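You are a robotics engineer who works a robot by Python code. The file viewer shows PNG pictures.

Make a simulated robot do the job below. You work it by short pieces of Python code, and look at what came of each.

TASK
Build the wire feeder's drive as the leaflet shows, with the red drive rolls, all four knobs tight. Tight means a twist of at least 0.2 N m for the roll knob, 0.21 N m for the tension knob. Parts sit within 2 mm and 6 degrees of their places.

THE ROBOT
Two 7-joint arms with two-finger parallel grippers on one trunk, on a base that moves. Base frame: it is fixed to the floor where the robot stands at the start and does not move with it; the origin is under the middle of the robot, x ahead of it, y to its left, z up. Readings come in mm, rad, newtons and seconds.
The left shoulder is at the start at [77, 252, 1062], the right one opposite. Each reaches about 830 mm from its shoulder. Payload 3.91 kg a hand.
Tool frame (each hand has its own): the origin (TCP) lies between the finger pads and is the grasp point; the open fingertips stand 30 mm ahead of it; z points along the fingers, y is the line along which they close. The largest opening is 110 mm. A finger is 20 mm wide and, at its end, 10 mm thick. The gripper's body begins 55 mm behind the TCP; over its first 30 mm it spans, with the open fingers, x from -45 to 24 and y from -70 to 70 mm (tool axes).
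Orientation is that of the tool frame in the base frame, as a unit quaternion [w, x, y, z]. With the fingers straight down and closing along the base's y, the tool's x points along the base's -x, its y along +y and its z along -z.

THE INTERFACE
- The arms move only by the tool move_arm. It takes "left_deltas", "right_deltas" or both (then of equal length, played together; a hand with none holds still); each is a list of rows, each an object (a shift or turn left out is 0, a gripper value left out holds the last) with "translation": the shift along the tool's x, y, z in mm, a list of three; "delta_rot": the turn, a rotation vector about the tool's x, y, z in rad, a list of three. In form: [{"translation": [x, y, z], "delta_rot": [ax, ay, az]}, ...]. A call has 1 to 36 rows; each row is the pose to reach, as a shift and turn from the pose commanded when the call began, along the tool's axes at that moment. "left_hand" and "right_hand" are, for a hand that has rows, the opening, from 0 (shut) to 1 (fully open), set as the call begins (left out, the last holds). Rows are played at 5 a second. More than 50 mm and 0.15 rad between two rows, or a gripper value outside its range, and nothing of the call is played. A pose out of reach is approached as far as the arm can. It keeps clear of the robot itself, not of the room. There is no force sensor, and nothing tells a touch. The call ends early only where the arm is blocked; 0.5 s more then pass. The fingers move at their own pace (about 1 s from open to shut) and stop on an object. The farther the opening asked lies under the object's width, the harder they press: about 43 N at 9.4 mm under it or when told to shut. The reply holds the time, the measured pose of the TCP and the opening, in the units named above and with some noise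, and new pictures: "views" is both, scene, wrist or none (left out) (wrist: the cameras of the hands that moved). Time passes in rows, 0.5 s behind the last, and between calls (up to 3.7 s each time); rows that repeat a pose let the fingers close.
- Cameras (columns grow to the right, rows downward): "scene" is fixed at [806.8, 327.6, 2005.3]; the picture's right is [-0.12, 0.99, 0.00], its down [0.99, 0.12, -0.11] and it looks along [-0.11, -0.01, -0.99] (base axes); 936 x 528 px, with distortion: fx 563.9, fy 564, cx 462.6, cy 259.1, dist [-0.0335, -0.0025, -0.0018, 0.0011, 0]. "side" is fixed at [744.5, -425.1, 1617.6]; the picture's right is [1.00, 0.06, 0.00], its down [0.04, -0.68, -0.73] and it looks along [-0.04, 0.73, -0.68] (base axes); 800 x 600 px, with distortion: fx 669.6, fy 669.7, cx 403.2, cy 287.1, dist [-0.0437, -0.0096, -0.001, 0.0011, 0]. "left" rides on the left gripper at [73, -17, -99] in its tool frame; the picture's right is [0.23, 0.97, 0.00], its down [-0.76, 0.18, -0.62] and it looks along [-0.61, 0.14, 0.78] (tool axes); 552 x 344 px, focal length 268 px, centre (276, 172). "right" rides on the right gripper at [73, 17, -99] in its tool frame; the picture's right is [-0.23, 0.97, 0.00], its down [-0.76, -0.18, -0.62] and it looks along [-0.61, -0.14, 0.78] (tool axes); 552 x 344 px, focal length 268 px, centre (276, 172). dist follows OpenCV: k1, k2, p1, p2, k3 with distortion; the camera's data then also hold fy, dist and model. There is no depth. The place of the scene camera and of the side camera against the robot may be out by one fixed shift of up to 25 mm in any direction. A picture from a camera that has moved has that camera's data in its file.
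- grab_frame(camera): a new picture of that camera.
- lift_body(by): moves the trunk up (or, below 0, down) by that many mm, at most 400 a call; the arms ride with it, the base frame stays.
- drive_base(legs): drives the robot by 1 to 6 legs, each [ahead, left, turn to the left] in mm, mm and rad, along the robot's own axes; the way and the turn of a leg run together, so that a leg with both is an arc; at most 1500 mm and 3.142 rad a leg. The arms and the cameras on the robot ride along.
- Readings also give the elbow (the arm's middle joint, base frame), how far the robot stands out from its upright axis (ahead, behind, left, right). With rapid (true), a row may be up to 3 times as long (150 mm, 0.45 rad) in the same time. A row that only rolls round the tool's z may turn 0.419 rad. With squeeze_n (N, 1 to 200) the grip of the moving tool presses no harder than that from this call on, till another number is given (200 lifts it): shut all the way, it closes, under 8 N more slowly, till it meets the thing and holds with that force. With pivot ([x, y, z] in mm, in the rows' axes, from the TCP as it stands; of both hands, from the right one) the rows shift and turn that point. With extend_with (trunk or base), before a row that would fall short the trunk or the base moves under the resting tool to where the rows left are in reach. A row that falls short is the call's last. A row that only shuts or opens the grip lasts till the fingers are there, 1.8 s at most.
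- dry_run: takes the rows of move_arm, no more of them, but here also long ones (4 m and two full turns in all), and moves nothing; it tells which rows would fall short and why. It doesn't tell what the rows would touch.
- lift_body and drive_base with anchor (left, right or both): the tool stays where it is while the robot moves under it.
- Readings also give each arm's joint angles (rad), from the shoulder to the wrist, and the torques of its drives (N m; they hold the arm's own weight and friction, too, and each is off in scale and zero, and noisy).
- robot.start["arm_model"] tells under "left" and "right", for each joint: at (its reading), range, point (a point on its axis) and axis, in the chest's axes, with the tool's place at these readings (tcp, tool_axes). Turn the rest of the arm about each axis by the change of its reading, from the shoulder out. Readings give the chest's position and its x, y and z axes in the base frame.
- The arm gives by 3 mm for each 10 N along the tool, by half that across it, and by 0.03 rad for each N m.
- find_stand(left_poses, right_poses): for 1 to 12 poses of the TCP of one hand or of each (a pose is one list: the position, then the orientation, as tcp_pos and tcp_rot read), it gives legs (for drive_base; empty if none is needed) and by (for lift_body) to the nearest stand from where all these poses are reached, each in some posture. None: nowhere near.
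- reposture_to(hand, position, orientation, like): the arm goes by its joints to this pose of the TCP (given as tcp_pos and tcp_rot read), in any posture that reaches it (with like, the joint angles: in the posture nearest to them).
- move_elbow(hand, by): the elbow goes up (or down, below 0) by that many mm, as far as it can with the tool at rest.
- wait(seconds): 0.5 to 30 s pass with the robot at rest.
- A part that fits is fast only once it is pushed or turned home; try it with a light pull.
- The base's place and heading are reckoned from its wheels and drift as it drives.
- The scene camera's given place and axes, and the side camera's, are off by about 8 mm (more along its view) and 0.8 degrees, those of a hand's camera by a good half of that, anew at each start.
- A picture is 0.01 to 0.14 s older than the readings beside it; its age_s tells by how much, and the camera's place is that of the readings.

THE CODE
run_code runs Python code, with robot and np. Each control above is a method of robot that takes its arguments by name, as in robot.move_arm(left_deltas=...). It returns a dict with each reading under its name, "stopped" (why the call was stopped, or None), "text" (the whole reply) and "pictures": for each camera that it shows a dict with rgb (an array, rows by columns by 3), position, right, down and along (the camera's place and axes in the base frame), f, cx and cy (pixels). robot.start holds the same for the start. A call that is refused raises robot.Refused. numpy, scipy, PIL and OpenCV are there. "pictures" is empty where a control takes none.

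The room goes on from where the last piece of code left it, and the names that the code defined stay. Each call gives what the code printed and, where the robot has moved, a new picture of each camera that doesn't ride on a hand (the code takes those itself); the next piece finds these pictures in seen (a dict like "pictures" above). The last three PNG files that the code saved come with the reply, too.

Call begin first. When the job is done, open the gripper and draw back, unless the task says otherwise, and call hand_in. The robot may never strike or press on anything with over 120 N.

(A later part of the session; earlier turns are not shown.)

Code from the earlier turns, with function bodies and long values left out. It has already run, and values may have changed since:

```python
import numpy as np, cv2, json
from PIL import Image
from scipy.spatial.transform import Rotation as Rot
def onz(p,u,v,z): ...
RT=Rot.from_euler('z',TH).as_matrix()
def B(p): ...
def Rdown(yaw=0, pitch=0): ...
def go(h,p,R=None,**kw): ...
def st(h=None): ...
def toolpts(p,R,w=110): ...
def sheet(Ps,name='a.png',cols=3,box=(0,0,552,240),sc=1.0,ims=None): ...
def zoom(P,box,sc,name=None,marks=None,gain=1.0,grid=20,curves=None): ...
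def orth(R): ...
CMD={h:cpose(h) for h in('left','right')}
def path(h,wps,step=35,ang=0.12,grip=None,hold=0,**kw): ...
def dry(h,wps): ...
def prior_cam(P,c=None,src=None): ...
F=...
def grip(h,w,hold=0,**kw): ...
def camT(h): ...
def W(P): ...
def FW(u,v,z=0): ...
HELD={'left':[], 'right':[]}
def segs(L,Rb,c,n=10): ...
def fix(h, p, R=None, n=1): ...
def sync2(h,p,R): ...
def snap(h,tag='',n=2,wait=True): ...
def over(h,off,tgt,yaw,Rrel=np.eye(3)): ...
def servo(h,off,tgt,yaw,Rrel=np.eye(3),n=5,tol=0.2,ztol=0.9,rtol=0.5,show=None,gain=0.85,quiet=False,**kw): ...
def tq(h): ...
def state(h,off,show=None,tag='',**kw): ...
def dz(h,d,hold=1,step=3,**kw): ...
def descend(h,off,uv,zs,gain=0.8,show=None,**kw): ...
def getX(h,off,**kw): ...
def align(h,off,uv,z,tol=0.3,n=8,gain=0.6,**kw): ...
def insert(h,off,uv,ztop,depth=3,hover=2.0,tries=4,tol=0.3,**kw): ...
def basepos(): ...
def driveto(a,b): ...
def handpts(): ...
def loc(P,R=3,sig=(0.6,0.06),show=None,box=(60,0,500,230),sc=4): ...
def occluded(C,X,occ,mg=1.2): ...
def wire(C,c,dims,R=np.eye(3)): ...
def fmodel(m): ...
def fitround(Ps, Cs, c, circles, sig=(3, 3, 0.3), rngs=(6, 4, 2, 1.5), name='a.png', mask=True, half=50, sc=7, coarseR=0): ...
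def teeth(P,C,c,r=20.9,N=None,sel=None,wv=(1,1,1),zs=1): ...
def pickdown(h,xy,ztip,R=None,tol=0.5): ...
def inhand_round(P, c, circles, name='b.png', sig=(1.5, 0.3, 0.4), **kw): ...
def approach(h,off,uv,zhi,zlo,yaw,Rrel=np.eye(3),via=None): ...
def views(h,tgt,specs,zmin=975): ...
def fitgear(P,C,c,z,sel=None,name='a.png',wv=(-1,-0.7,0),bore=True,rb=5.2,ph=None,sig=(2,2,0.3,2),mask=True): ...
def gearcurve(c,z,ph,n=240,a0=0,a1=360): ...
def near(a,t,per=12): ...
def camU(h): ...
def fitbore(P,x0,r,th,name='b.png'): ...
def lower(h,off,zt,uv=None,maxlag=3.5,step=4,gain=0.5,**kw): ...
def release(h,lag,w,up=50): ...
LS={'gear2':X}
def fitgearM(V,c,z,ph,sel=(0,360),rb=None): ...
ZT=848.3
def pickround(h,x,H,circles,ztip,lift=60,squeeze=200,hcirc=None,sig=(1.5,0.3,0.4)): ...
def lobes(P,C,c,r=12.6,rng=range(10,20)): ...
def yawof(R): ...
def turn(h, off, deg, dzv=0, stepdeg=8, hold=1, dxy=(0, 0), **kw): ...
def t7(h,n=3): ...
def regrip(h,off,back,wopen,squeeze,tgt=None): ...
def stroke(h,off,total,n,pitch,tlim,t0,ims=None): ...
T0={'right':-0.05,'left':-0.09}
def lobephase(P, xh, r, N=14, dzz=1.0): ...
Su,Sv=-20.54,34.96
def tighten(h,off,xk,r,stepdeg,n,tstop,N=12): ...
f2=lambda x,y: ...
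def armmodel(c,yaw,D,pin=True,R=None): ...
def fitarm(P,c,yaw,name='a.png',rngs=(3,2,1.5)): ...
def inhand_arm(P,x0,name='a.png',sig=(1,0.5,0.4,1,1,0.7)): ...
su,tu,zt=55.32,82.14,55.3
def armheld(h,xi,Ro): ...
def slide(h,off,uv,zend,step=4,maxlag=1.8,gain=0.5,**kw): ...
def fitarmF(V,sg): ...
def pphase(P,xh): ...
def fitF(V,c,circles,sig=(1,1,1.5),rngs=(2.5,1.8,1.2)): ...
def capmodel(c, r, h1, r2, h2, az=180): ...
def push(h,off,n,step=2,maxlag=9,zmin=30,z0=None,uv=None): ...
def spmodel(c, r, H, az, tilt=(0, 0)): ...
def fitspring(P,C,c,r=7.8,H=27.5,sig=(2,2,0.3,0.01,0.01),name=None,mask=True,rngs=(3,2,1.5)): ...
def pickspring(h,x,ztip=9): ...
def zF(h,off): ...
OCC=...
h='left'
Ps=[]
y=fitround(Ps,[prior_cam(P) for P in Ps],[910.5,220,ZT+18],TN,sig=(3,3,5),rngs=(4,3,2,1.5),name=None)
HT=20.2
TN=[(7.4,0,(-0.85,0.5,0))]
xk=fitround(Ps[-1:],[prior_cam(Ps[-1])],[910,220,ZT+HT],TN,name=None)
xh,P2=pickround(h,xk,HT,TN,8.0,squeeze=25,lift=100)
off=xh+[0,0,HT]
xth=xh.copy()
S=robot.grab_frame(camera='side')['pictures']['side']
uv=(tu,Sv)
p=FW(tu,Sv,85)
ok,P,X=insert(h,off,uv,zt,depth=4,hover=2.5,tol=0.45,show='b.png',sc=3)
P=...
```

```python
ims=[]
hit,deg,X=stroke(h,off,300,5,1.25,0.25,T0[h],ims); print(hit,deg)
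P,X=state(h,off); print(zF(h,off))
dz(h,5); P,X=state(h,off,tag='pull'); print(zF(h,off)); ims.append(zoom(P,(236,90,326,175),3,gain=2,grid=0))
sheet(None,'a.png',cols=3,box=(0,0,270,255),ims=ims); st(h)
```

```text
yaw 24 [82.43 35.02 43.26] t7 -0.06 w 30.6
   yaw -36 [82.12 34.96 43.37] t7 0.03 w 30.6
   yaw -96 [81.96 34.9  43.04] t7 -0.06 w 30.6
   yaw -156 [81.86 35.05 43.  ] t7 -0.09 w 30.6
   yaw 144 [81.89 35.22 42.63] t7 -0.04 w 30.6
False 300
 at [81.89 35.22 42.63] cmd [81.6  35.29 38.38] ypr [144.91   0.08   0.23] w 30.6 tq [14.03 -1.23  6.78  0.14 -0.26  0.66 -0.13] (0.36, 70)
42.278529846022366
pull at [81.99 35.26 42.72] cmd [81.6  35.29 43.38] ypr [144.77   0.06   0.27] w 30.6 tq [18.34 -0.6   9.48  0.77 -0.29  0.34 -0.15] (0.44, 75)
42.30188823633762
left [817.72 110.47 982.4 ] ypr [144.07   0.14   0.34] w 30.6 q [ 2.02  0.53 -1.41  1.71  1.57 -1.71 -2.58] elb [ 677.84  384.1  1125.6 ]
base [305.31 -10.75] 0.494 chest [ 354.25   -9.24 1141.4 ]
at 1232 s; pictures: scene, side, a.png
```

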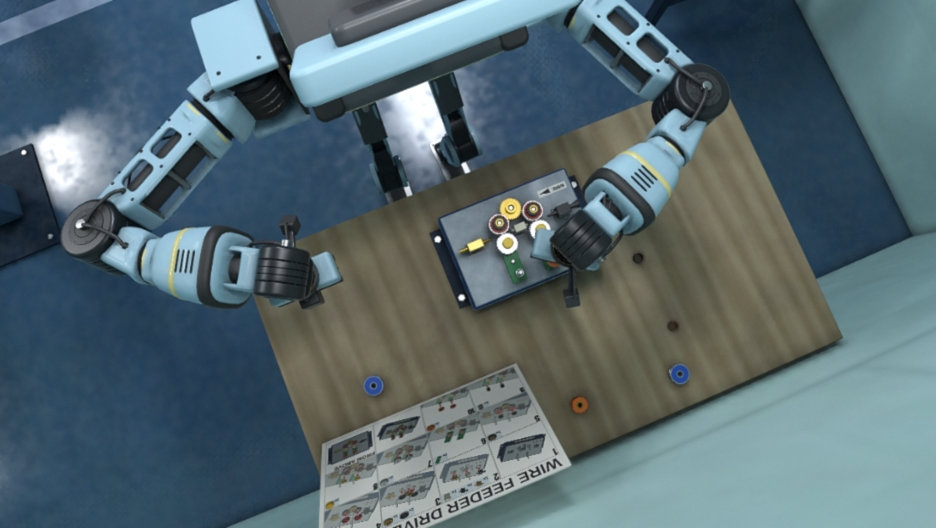

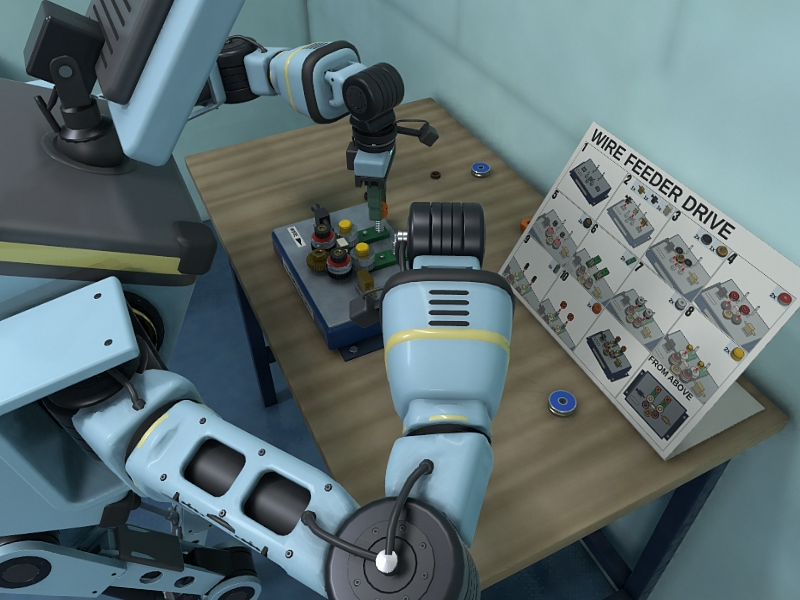

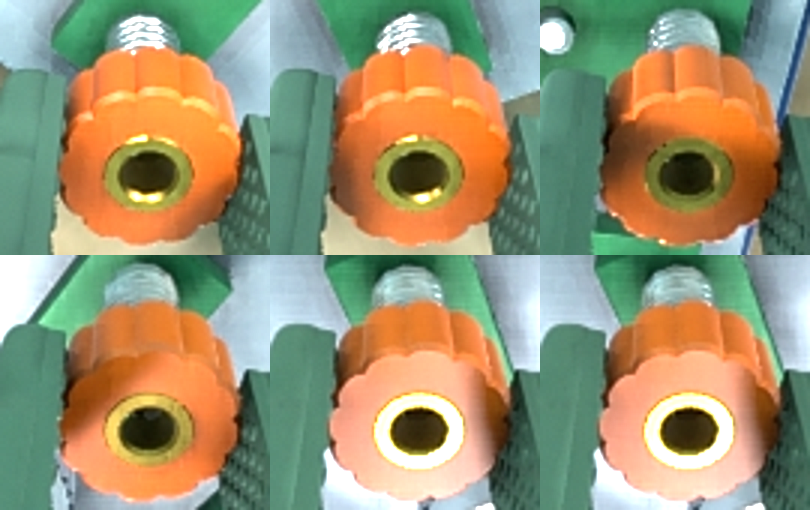

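```python
dz(h,1.5); P,X=state(h,off,tag='pull'); assert X[2]<43.3
dz(h,-2.2); zk=42.4; ims=[]
for k in range(6):
    regrip(h,off,300,39,12,(tu,Sv,max(zk,37.5))); P,X=state(h,off,tag='grip')
    hit,deg,X=stroke(h,off,300,5,1.25,0.17,T0[h],ims); zk-=deg/360*1.25; print(k,hit,deg,zk)
    if hit: break
sheet(None,'a.png',cols=5,box=(0,0,270,255),ims=ims)
```

```text
pull at [81.97 35.25 42.68] cmd [81.6  35.29 44.88] ypr [144.78   0.02   0.26] w 30.6 tq [18.98 -0.55  9.94  0.7  -0.36  0.36 -0.11] (0.41, 73)
grip at [81.88 34.9  42.52] cmd [81.54 35.28 41.92] ypr [84.95  0.06  0.09] w 31.0 tq [17.85 -0.83  8.29  0.87 -0.34  0.34 -0.13] (0.21, 61)
   yaw 24 [81.83 34.74 42.43] t7 0.01 w 31.0
   yaw -36 [81.59 35.28 42.59] t7 -0.14 w 31.0
   yaw -96 [82.02 35.46 42.22] t7 -0.02 w 31.0
   yaw -156 [82.36 35.31 42.21] t7 -0.06 w 31.0
   yaw 144 [82.6  34.85 41.94] t7 -0.08 w 31.0
0 False 300 41.358333333333334
grip at [81.69 34.76 41.61] cmd [81.54 35.28 40.88] ypr [84.97 -0.08  0.23] w 30.8 tq [16.79 -0.24  8.19  0.97 -0.02  0.05 -0.09] (0.2, 59)
   yaw 24 [81.37 34.58 41.61] t7 -0.07 w 30.8
   yaw -36 [81.35 35.52 41.77] t7 -0.12 w 30.8
   yaw -96 [82.   35.78 41.63] t7 -0.06 w 30.8
   yaw -156 [82.75 35.37 41.37] t7 -0.07 w 30.8
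   yaw 144 [82.74 34.57 41.09] t7 -0.02 w 30.8
1 False 300 40.31666666666667
grip at [81.81 35.01 40.02] cmd [81.54 35.28 39.84] ypr [84.93 -0.12  0.15] w 30.9 tq [17.12 -0.36  8.53  0.55 -0.39  0.4  -0.12] (0.21, 59)
   yaw 24 [81.49 34.69 40.3 ] t7 -0.07 w 30.9
   yaw -36 [81.33 35.56 40.33] t7 -0.03 w 30.9
   yaw -96 [82.09 35.67 39.92] t7 -0.02 w 30.9
   yaw -156 [82.74 35.3  39.87] t7 -0.11 w 30.9
   yaw 144 [82.66 34.69 39.67] t7 -0.09 w 30.9
2 False 300 39.275000000000006
grip at [81.67 34.31 39.17] cmd [81.54 35.28 38.8 ] ypr [84.97  0.07 -0.12] w 30.4 tq [17.12 -0.13  8.65  0.86  0.04  0.14 -0.17] (0.24, 59)
   yaw 24 [81.19 34.46 38.97] t7 -0.04 w 30.4
   yaw -36 [81.2  35.74 39.19] t7 -0.08 w 30.3
   yaw -96 [81.97 35.97 39.18] t7 -0.08 w 30.3
   yaw -156 [82.9  35.43 39.08] t7 -0.22 w 30.3
   yaw 144 [82.95 34.51 38.93] t7 -0.13 w 30.4
3 False 300 38.23333333333334
grip at [81.78 34.44 39.2 ] cmd [82.25 35.35 39.03] ypr [84.84  0.18  0.01] w 30.9 tq [17.09  0.55  8.14 -0.27 -0.32 -0.45 -0.11] (0.22, 59)
   yaw 24 [82.49 35.06 39.45] t7 -0.01 w 30.4
   yaw -36 [81.55 35.46 39.75] t7 -0.19 w 31.3
   yaw -96 [82.07 35.73 39.68] t7 -0.13 w 30.7
   yaw -156 [82.25 35.24 39.  ] t7 -0.19 w 31.1
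   yaw 144 [82.17 35.09 38.86] t7 -0.19 w 31.5
4 False 300 37.19166666666668
grip at [81.83 35.31 37.38] cmd [81.66 35.98 36.66] ypr [84.95  0.19  0.14] w 31.3 tq [16.88 -0.76  8.35  0.81  0.05 -0.02 -0.13] (0.2, 58)
   yaw 24 [81.98 34.81 37.31] t7 -0.23 w 31.6
   yaw -36 [81.58 35.44 36.97] t7 -0.07 w 31.4
   yaw -96 [82.12 36.54 37.  ] t7 -0.10 w 31.4
   yaw -156 [83.61 35.82 37.21] t7 -0.23 w 31.3
5 True 240.0 36.35833333333334
at 1361 s; pictures: scene, side, a.png
```

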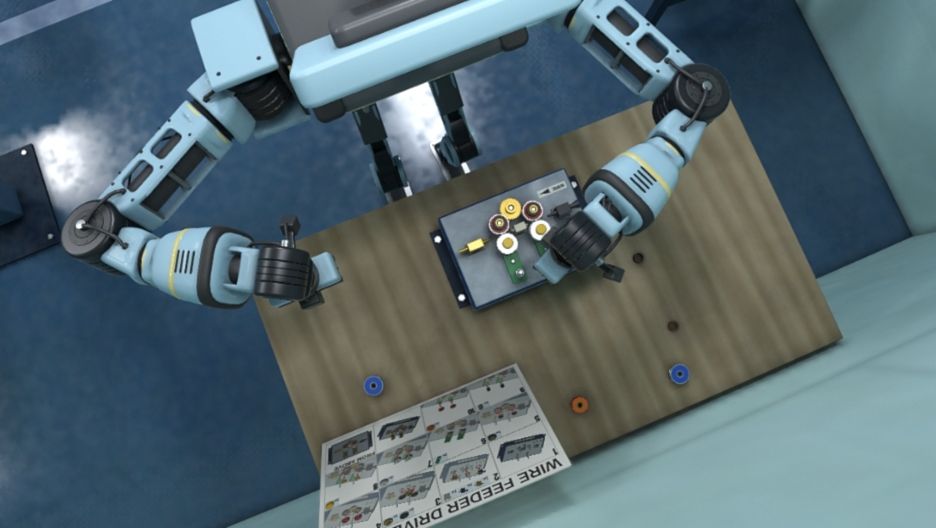

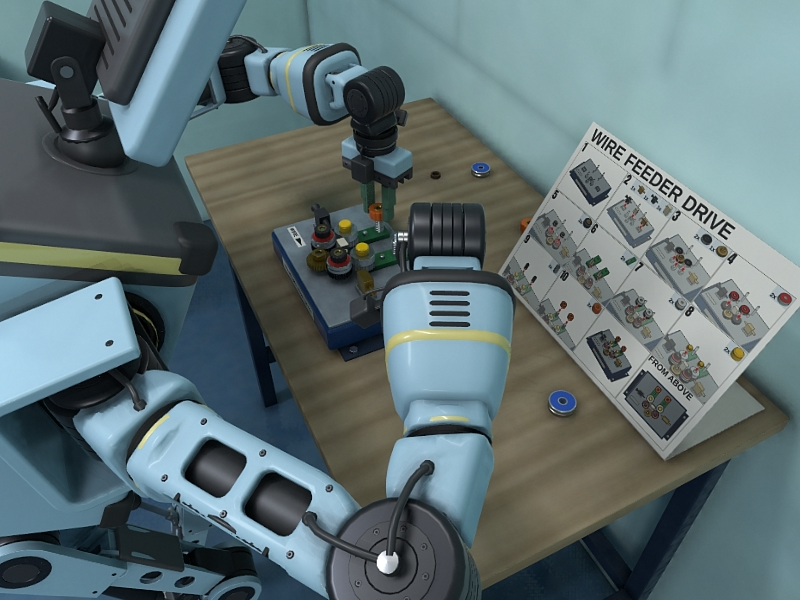

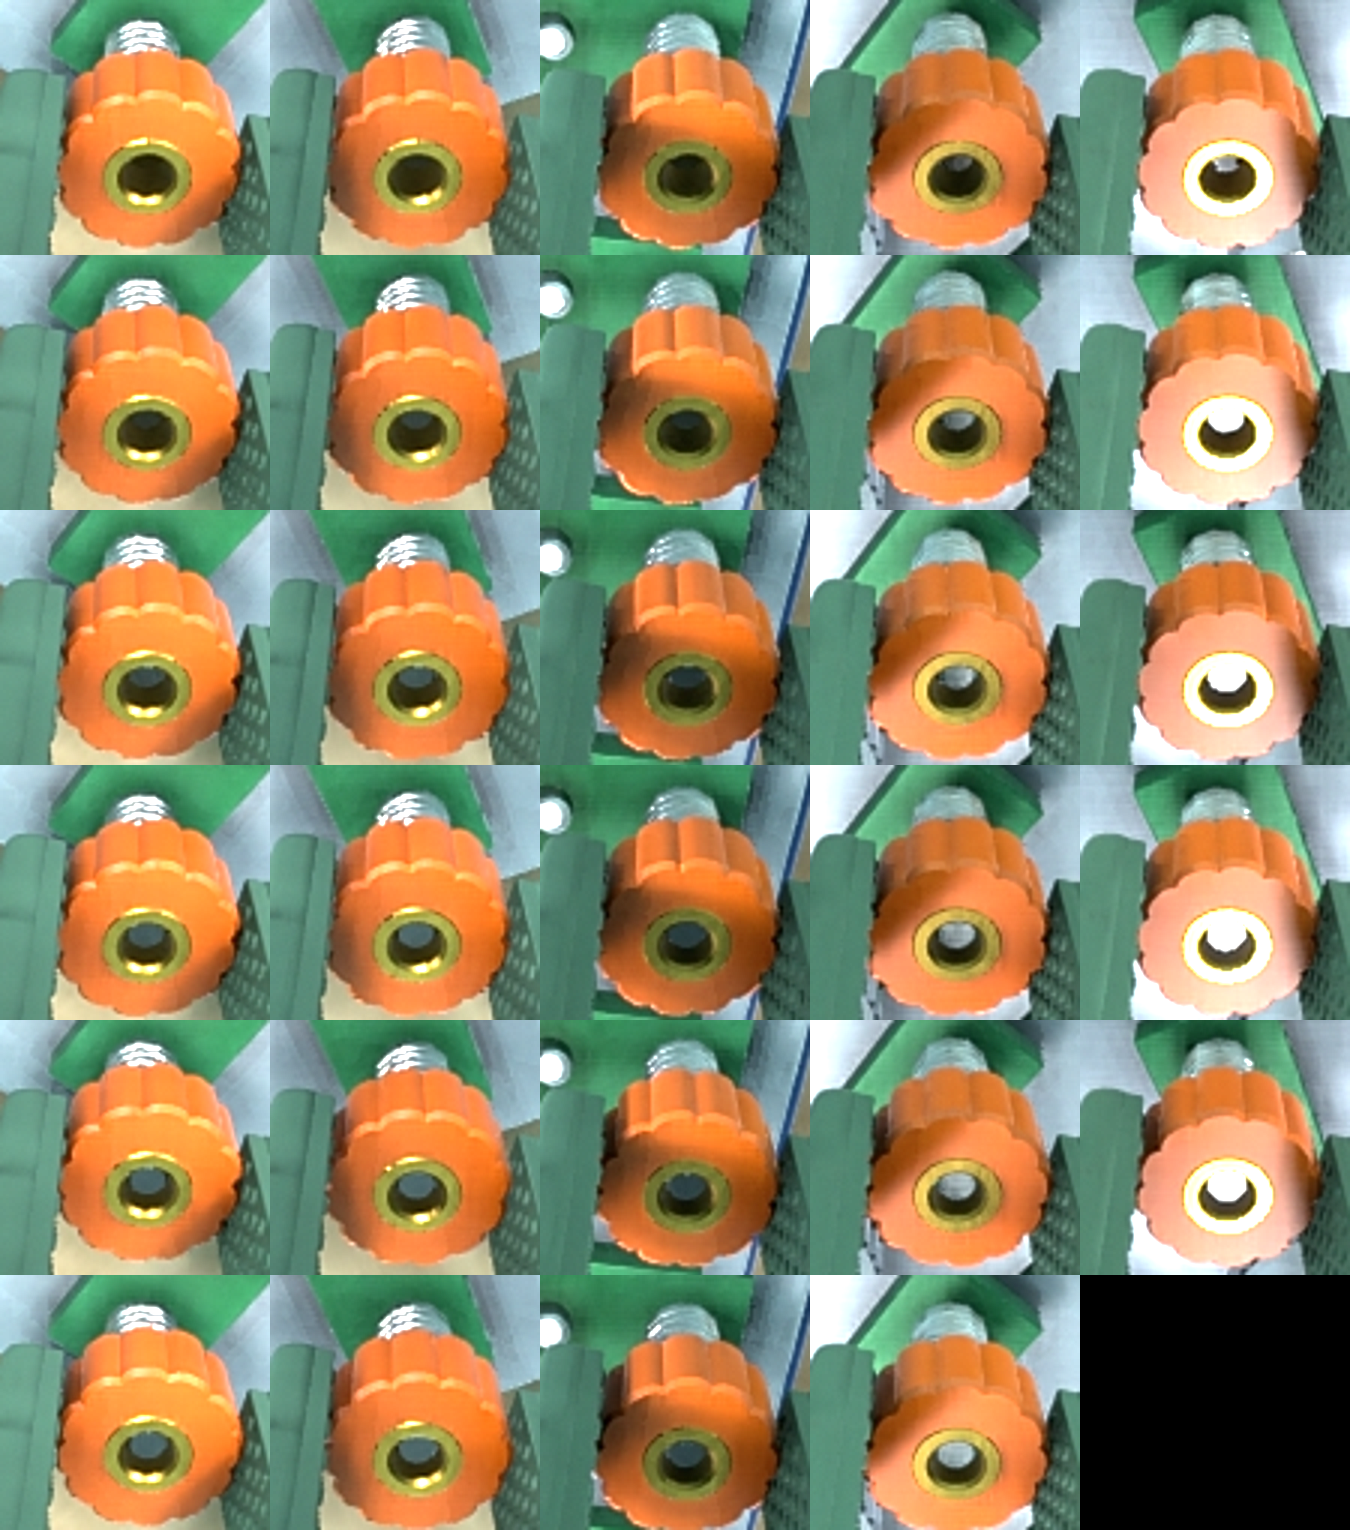

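```python
grip(h,39); turn(h,off,-215,0,stepdeg=8.5)
fr=[]
for i in range(5): turn(h,off,3,0,hold=0); fr.append(tq(h)[6])
print('free turning',np.round(fr,2),np.mean(fr))
P,X=align(h,off,(tu,Sv),38.3,0.5,n=4)
grip(h,0,hold=3,squeeze_n=25); P,X=state(h,off,tag='grip')
xt2=inhand_round(P,xth,TN,rngs=(3,2,1.5,1.2),sig=(1.5,0.4,1))
print([ (N,np.round(lobephase(P,xt2,15.6,N),2)) for N in (10,11,12,13,14,16)])
print(tighten(h,off,xt2,15.6,4,25,0.36))
```

```text
free turning [-0.05 -0.12 -0.11 -0.08 -0.1 ] -0.092
  aligned 2 [81.86 34.97 37.99] err [ 0.28 -0.01  0.31] (0.36, 76)
grip at [82.02 34.83 38.03] cmd [82.37 35.79 38.32] ypr [44.81 -0.09  0.18] w 30.8 tq [17.23 -0.41  8.29  0.65  0.09  0.05 -0.12] (0.36, 76)
round [ 0.14  0.23 17.34] 0.19 26
[(10, array([23.41,  0.26])), (11, array([22.96,  0.27])), (12, array([20.87,  0.19])), (13, array([17.36,  0.15])), (14, array([15.13,  0.16])), (16, array([17.03,  0.08]))]
  yaw 40.3 cmd 39.9 t7 0.20 w 30.4 lobe 24.2 (0.30) knob 4.6
  yaw 36.8 cmd 35.9 t7 0.34 w 30.5 lobe 27.6 (0.42) knob 4.4
  yaw 32.6 cmd 31.9 t7 0.42 w 30.5 lobe 29.7 (0.39) knob 2.3
  yaw 29.1 cmd 27.9 t7 0.43 w 30.5 lobe 0.7 (0.39) knob 29.8
True
at 1375 s; pictures: scene, side, b.png
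```

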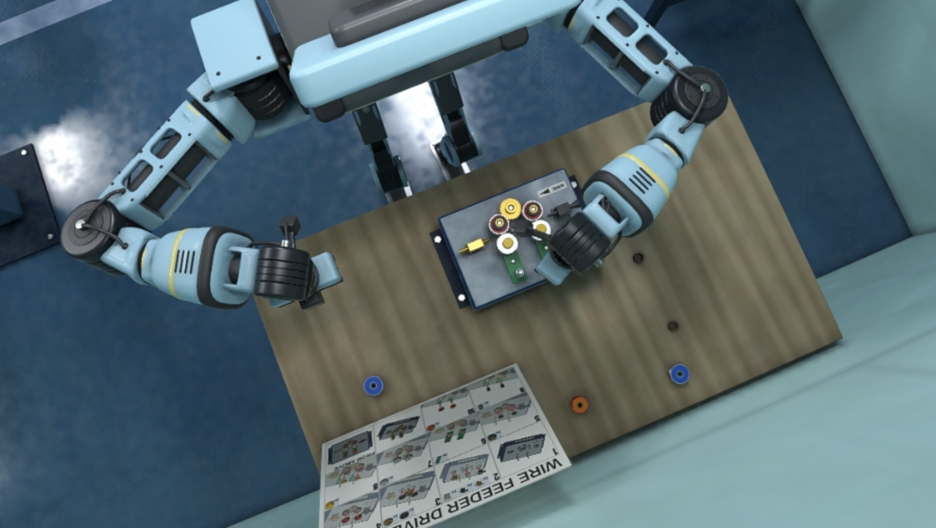

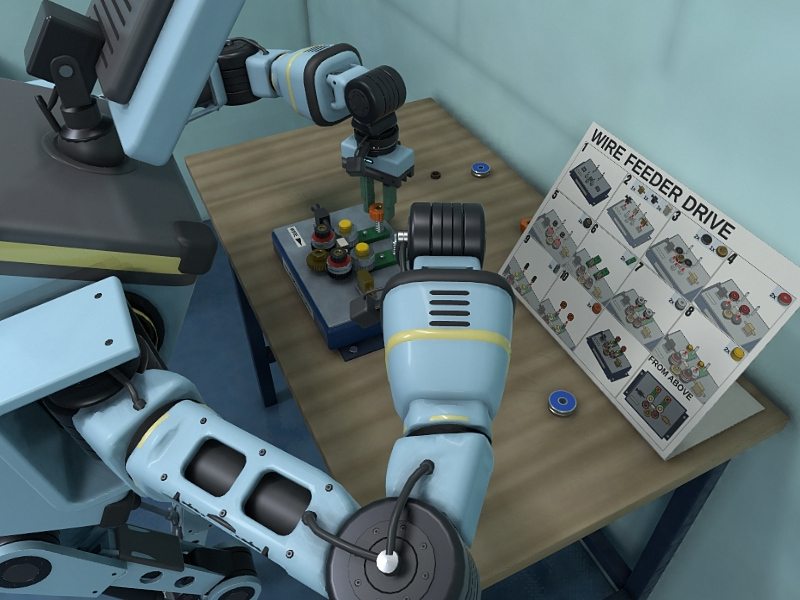

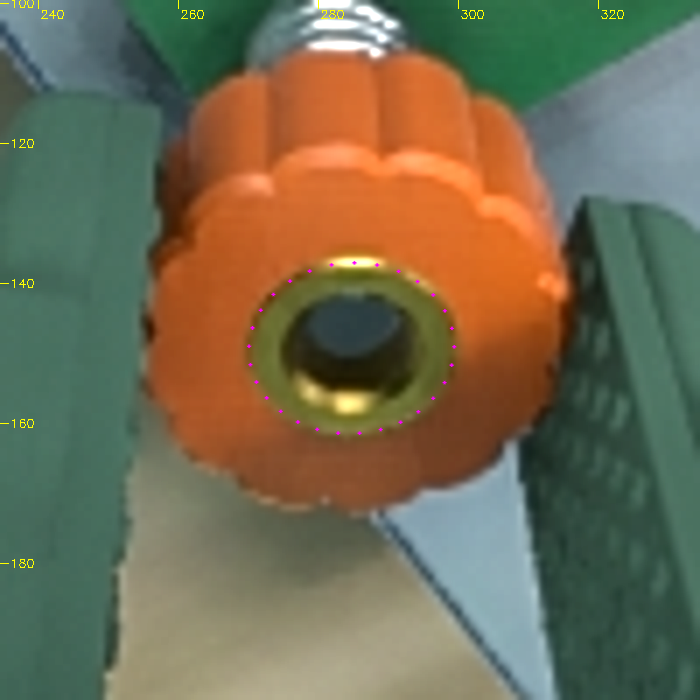

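```python
grip(h,40,hold=2); HELD[h]=[]; dz(h,65,step=8,hold=0)
OCC+=[('cyl',tu,Sv,16.3,38,59)]
P=snap(h); zoom(P,(100,0,460,240),2,'b.png',gain=1.4)
go(h,[780,250,1050],Rdown(-60),step=45,ang=0.149)
go('right',[680,-330,1040],Rdown(0))
driveto(400,-60); st()
x=LS['ten2']+[1,-3,0]; Rt=Rdown(-90,10)
pg=np.array([x[0],x[1],ZT+9])-Rt@[0,0,30]
print(robot.find_stand(left_poses=[list(B(pg))+list(Rot.from_matrix(RT@Rt).as_quat()[[3,0,1,2]])])['text'])
```

```text
base [399.44 -55.02] 0.494
left [ 873.21  202.17 1050.3 ] ypr [-59.9   -0.16   0.28] w 40.1 q [ 2.11  0.92 -1.31  1.91  1.71 -1.84 -0.02] elb [ 692.34  440.3  1152.1 ]
right [ 774.7  -383.01 1040.8 ] ypr [ 0.03  0.   -0.47] w 25.8 q [ 2.17  1.25 -1.36  2.24 -1.34  1.81 -2.13] elb [ 589.58 -617.64 1155.4 ]
base [399.44 -55.02] 0.494 chest [ 448.16  -57.84 1140.8 ]
legs: [[75.0, 0.0, 0.0], [0.0, 0.0, -0.262]]
by: 0.0
at 1385 s; pictures: scene, side, b.png
```

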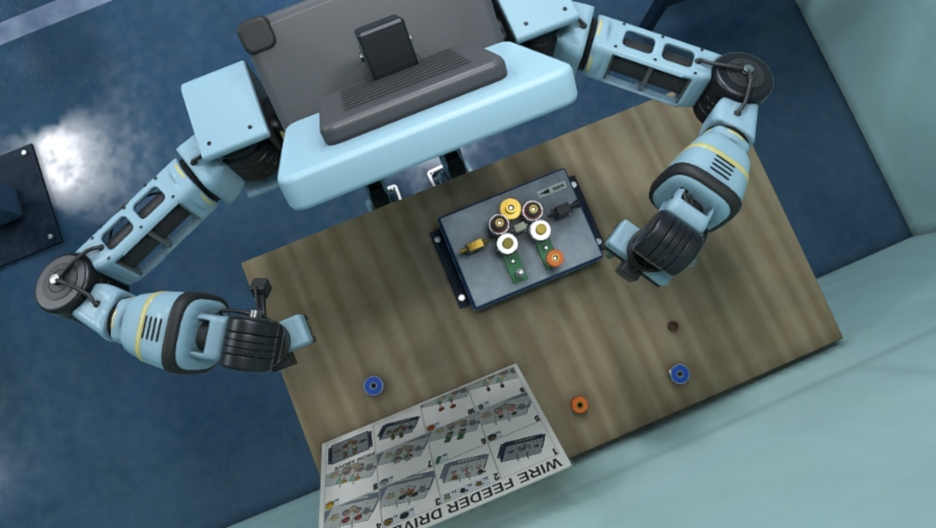

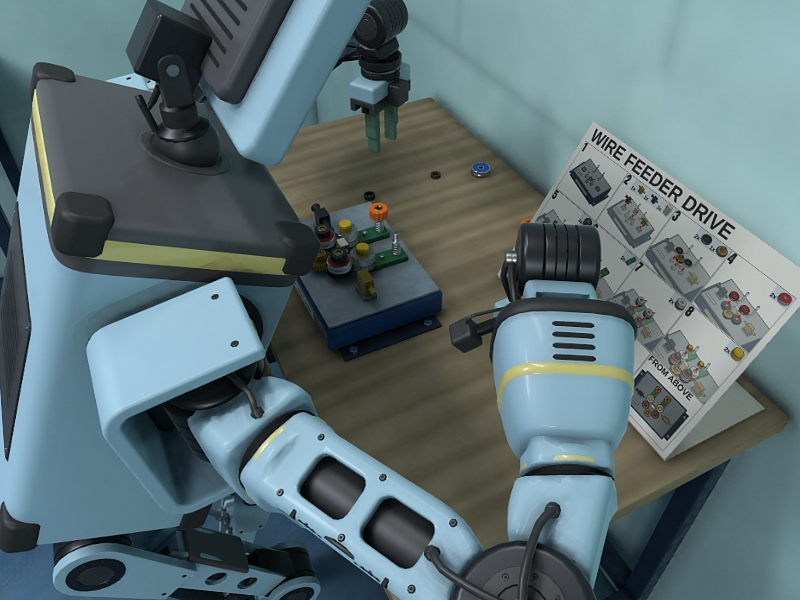

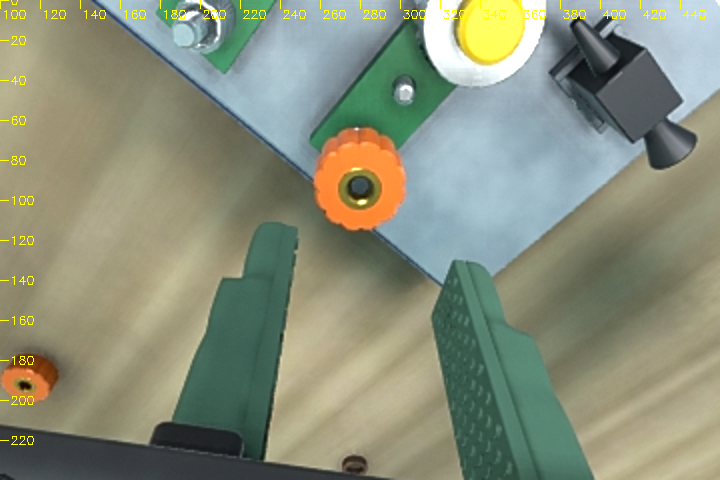

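```python
go(h,[830,200,1050],Rdown(-70)); go('right',[720,-390,1040],Rdown(0))
driveto(455,-66); st()
Rt=Rdown(-80,12); pg=np.array([x[0],x[1],ZT+10])-Rt@[0,0,30]; print(pg)
wp=[([1040,140,1020],Rt),(pg+[0,20,70],Rt),(pg+[0,0,35],Rt)]
print(dry(h,wp+[(pg,Rt)]))
```

```text
base [457.94 -65.77] 0.497
left [ 886.38  189.41 1049.7 ] ypr [-70.15   0.21  -0.08] w 40.1 q [ 2.09  0.98 -1.27  2.08  1.76 -1.85 -0.09] elb [ 736.73  443.3  1149.5 ]
right [ 776.63 -400.19 1037.7 ] ypr [ 0.03 -0.22 -0.06] w 25.8 q [ 2.16  1.39 -1.31  2.41 -1.27  1.8  -2.09] elb [ 605.13 -645.32 1150.3 ]
base [457.94 -65.77] 0.497 chest [ 505.52  -70.24 1140.6 ]
[1102.73   59.39  887.64]
every row is in reach
at 1388 s; pictures: scene, side
```

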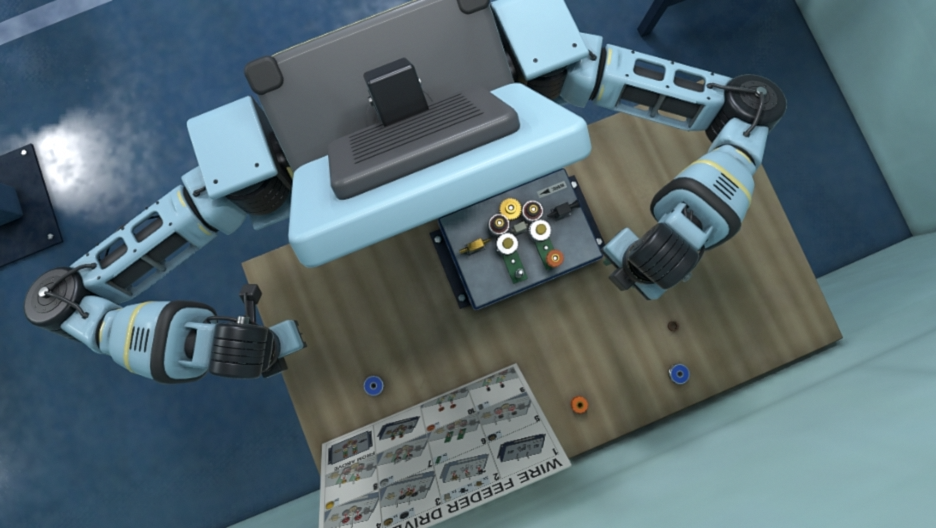

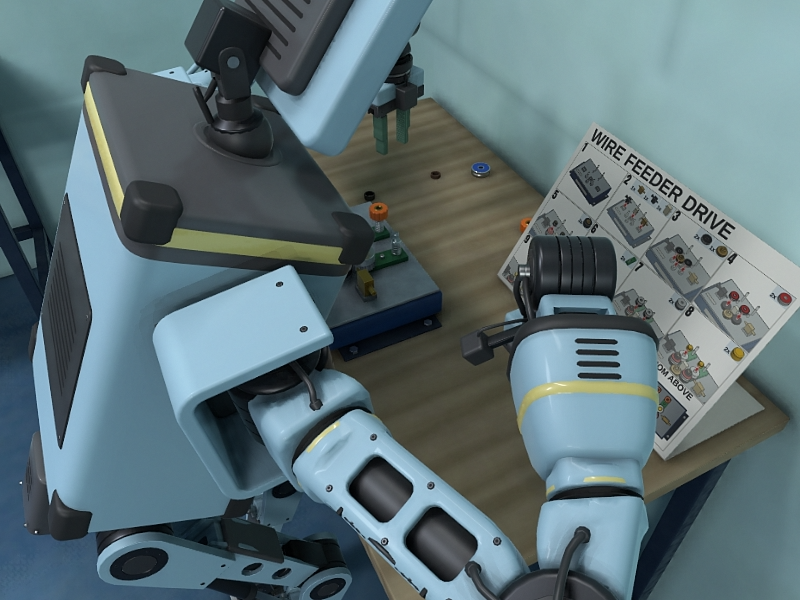

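```python
grip(h,48); path(h,wp[:1],step=30); Pa=snap(h); path(h,wp[1:2],step=20); Pb=snap(h); st(h)
Image.fromarray(np.vstack([zoom(Pa,(0,0,552,260),2,gain=1.2),zoom(Pb,(0,0,552,260),2,gain=1.2)])).save('a.png')
xk=fitround([Pb],[prior_cam(Pb)],[x[0],x[1],ZT+HT],TN,coarseR=7,name='b.png')
print(toolpts(pg,Rt,48).min(0),toolpts(pg,Rt,48).max(0))
```

```text
left [1102.73   77.46  958.  ] ypr [-80.06 -12.07   0.05] w 48.3 q [ 1.95  0.41 -1.32  1.12  1.53 -1.55 -0.7 ] elb [ 841.69  288.38 1104.1 ]
base [457.94 -65.77] 0.497 chest [ 505.8   -68.91 1139.2 ]
round [1103.38   52.24  868.49] 0.08 29
[1026.65   15.15  856.22] [1177.32  163.49  980.14]
at 1393 s; pictures: scene, side, a.png, b.png
```

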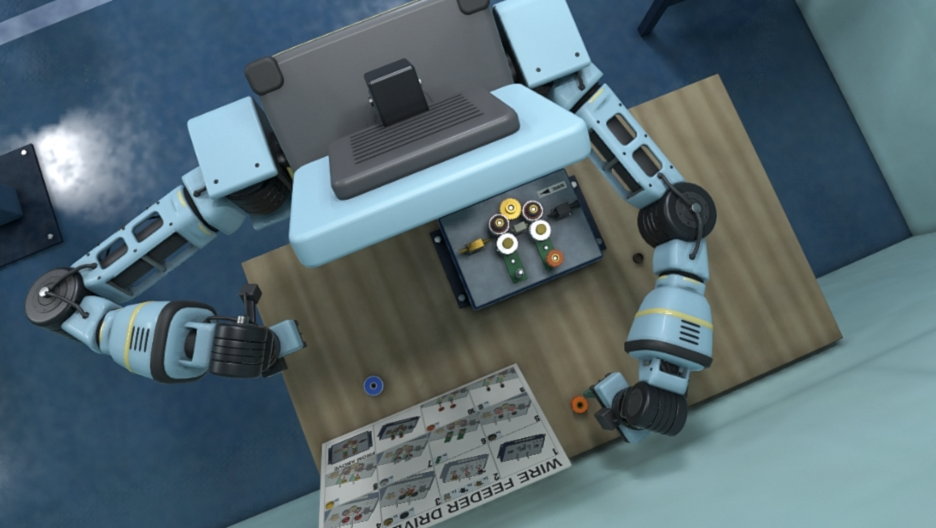

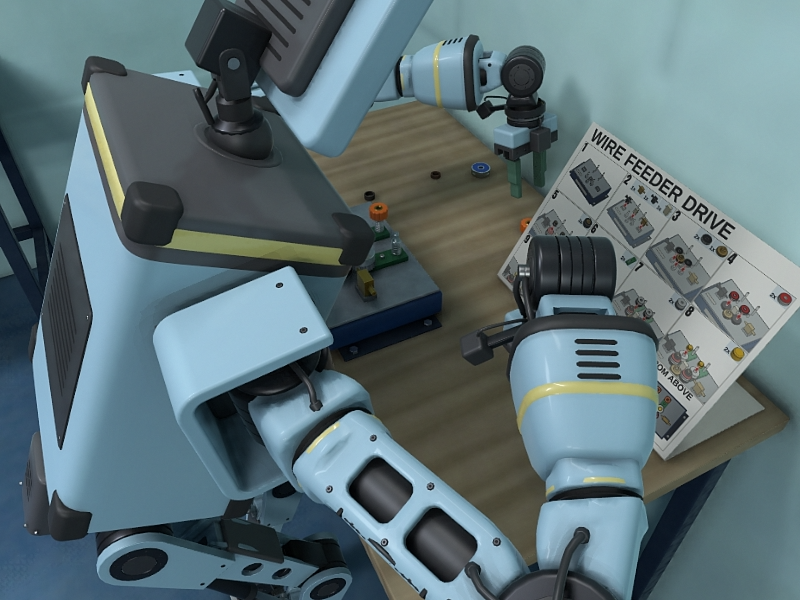

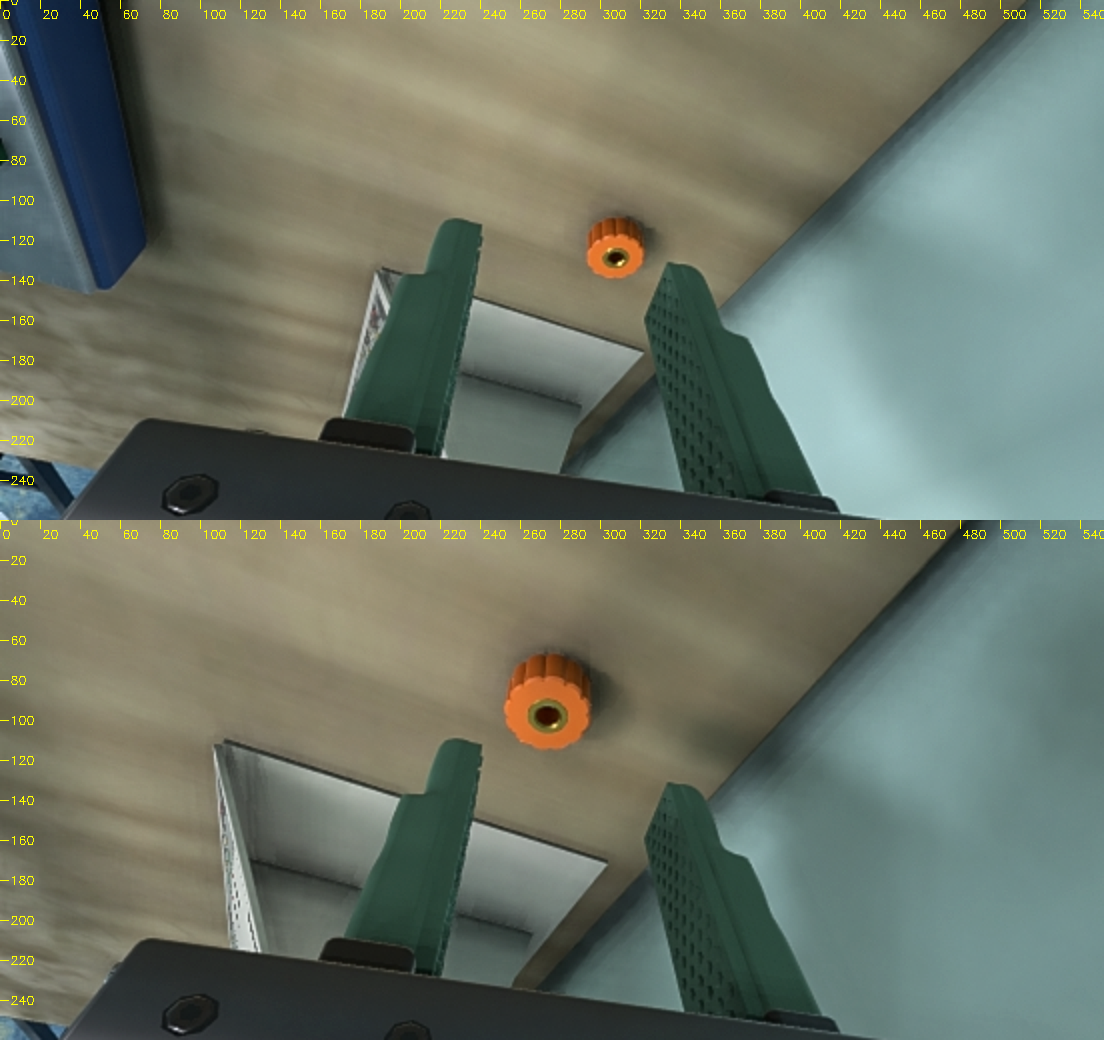

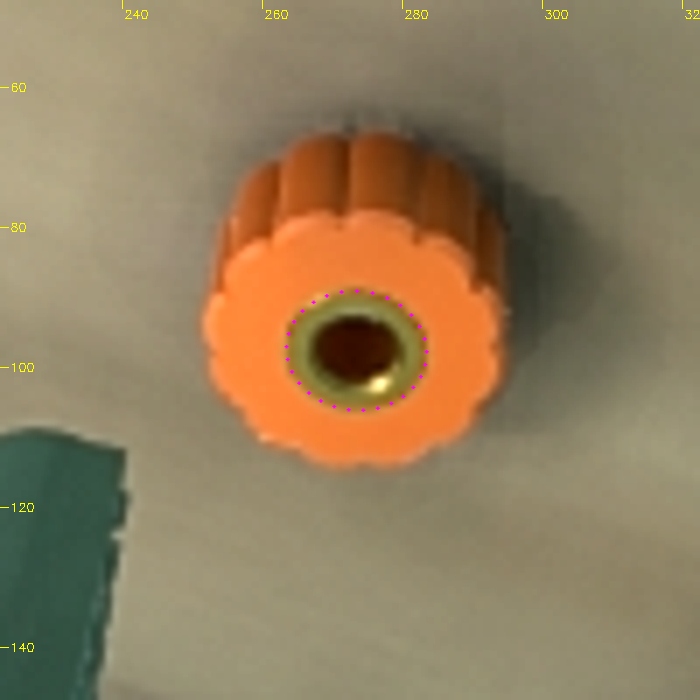

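```python
print(onz(W(Pb),112,110.5,ZT),onz(W(Pb),303,171,ZT),onz(W(Pb),400,98,ZT))
pg=np.array([xk[0],xk[1],ZT+13])-Rt@[0,0,25]; print(pg,toolpts(pg,Rt,48).min(0))
go(h,pg-Rt@[0,0,30],Rt,step=15); fix(h,pg-Rt@[0,0,22],Rt)
P=snap(h); xk2_=fitround([P],[prior_cam(P)],xk,TN,name=None); pg=np.array([xk2_[0],xk2_[1],ZT+13])-Rt@[0,0,25]
go(h,pg,Rt,step=8,hold=1); P0=snap(h)
x0=fitround([P0],[prior_cam(P0)],xk2_,TN,rngs=(3,2,1.5),name=None); it=P0['ms'][1].T@(x0-P0['ms'][0]); print('in tool',it,P0['ms'][0]-pg)
if abs(it[1])>1.0:
    go(h,CMD[h][0]+0.8*P0['ms'][1]@[0,it[1],0],hold=1); P0=snap(h); x0=fitround([P0],[prior_cam(P0)],x0,TN,rngs=(3,2,1.5),name=None); it=P0['ms'][1].T@(x0-P0['ms'][0]); print('in tool',it)
assert abs(it[1])<2
grip(h,0,hold=2,squeeze_n=25); P1=snap(h); print('w',P1['w'])
Rg=orth(P0['ms'][1]+P1['ms'][1])
path(h,[(CMD[h][0]+[0,3,30],None),(CMD[h][0]+[-30,50,100],None)],step=15); P2=snap(h,n=3); print('w',P2['w'])
# fit in the frame that the hand had at the grasp
Cg=(Rg@camT(h)[0],Rg@camT(h)[1]); xg=fitround([P2],[Cg],Rg@[it[0],0,it[2]],TN,sig=(1.2,1.2,0.3),rngs=(3,2,1.5,1.2),name='a.png')
off=Rg.T@(xg-[0,0,HT]); Rrel=Rg.T@Rdown(-80); print(off,Rg.T@xg)
```

```text
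[981.42 -32.65 848.3 ] [1172.92  -35.17  848.3 ] [1201.54   80.72  848.3 ]
[1102.48   57.36  885.75] [1026.4    13.12  854.33]
round [1102.94   52.25  868.54] 0.12 29
round [1102.96   52.08  868.65] 0.2 29
in tool [-2.45 -0.39 18.78] [0.2  0.98 0.75]
w 30.3
w 30.3
round [  1.39  -6.19 -17.8 ] 0.3 24
[ 1.72  0.26 38.49] [-2.49  0.28 18.73]
at 1403 s; pictures: scene, side, a.png
```

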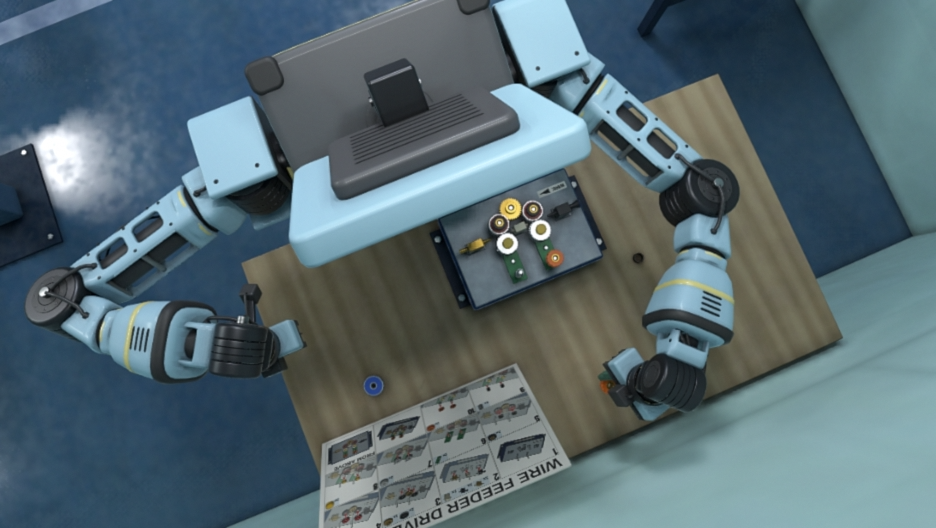

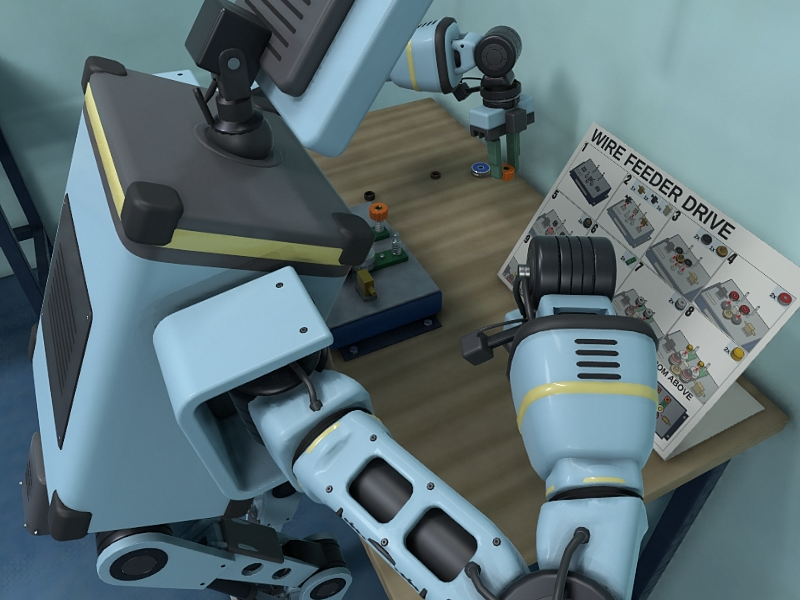

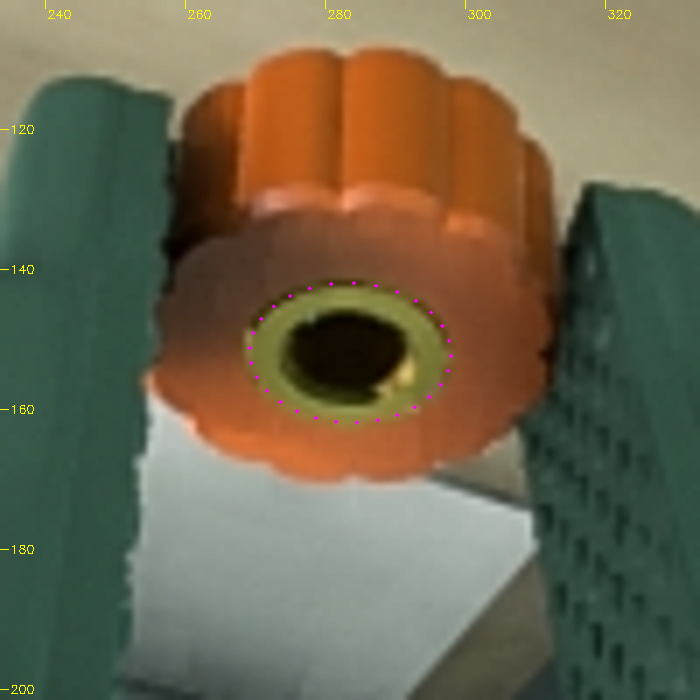

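```python
HELD[h]=[('tcyl',0,0,18,15,41)]
go(h,[980,190,1030],step=35)
driveto(305,-10)
Rp=Rdown(-20)@Rrel.T; tgt=np.array([925,190,ZT]); pp=tgt-Rp@off
wp=[(pp+[0,0,130],Rp),(pp+[0,0,12],Rp)]; print(dry(h,wp+[(pp,Rp)]))
path(h,wp,step=25); fix(h,pp+[0,0,5],Rp); t0=tq(h)
for i in range(6):
    dz(h,-1.5); z=zF(h,off)+F[2]-ZT; print(round(z,2),tq(h))
    if t0[0]-tq(h)[0]>1.8 and z<1.5: break
dz(h,0.7); grip(h,48,hold=1); HELD[h]=[]; go(h,CMD[h][0]-CMD[h][1]@[0,0,45],step=10)
fix(h,[925,190,925],Rdown(0)); P=snap(h); xk=fitround([P],[prior_cam(P)],[925,190,ZT+HT],TN,coarseR=5)
```

```text
base [304.41 -10.72] 0.501
every row is in reach
3.26 [18.3   0.02  7.9   1.92 -0.09  0.24 -0.12]
2.17 [17.42  0.35  8.07  1.76 -0.09  0.28 -0.08]
1.91 [17.99  0.58  8.65  1.93 -0.09  0.26 -0.05]
1.49 [17.39  0.56  7.91  2.3  -0.04  0.18 -0.05]
1.49 [15.79  0.7   7.16  2.08  0.05  0.14 -0.11]
round [924.77 189.73 868.51] 0.09 29
at 1418 s; pictures: scene, side, a.png
```

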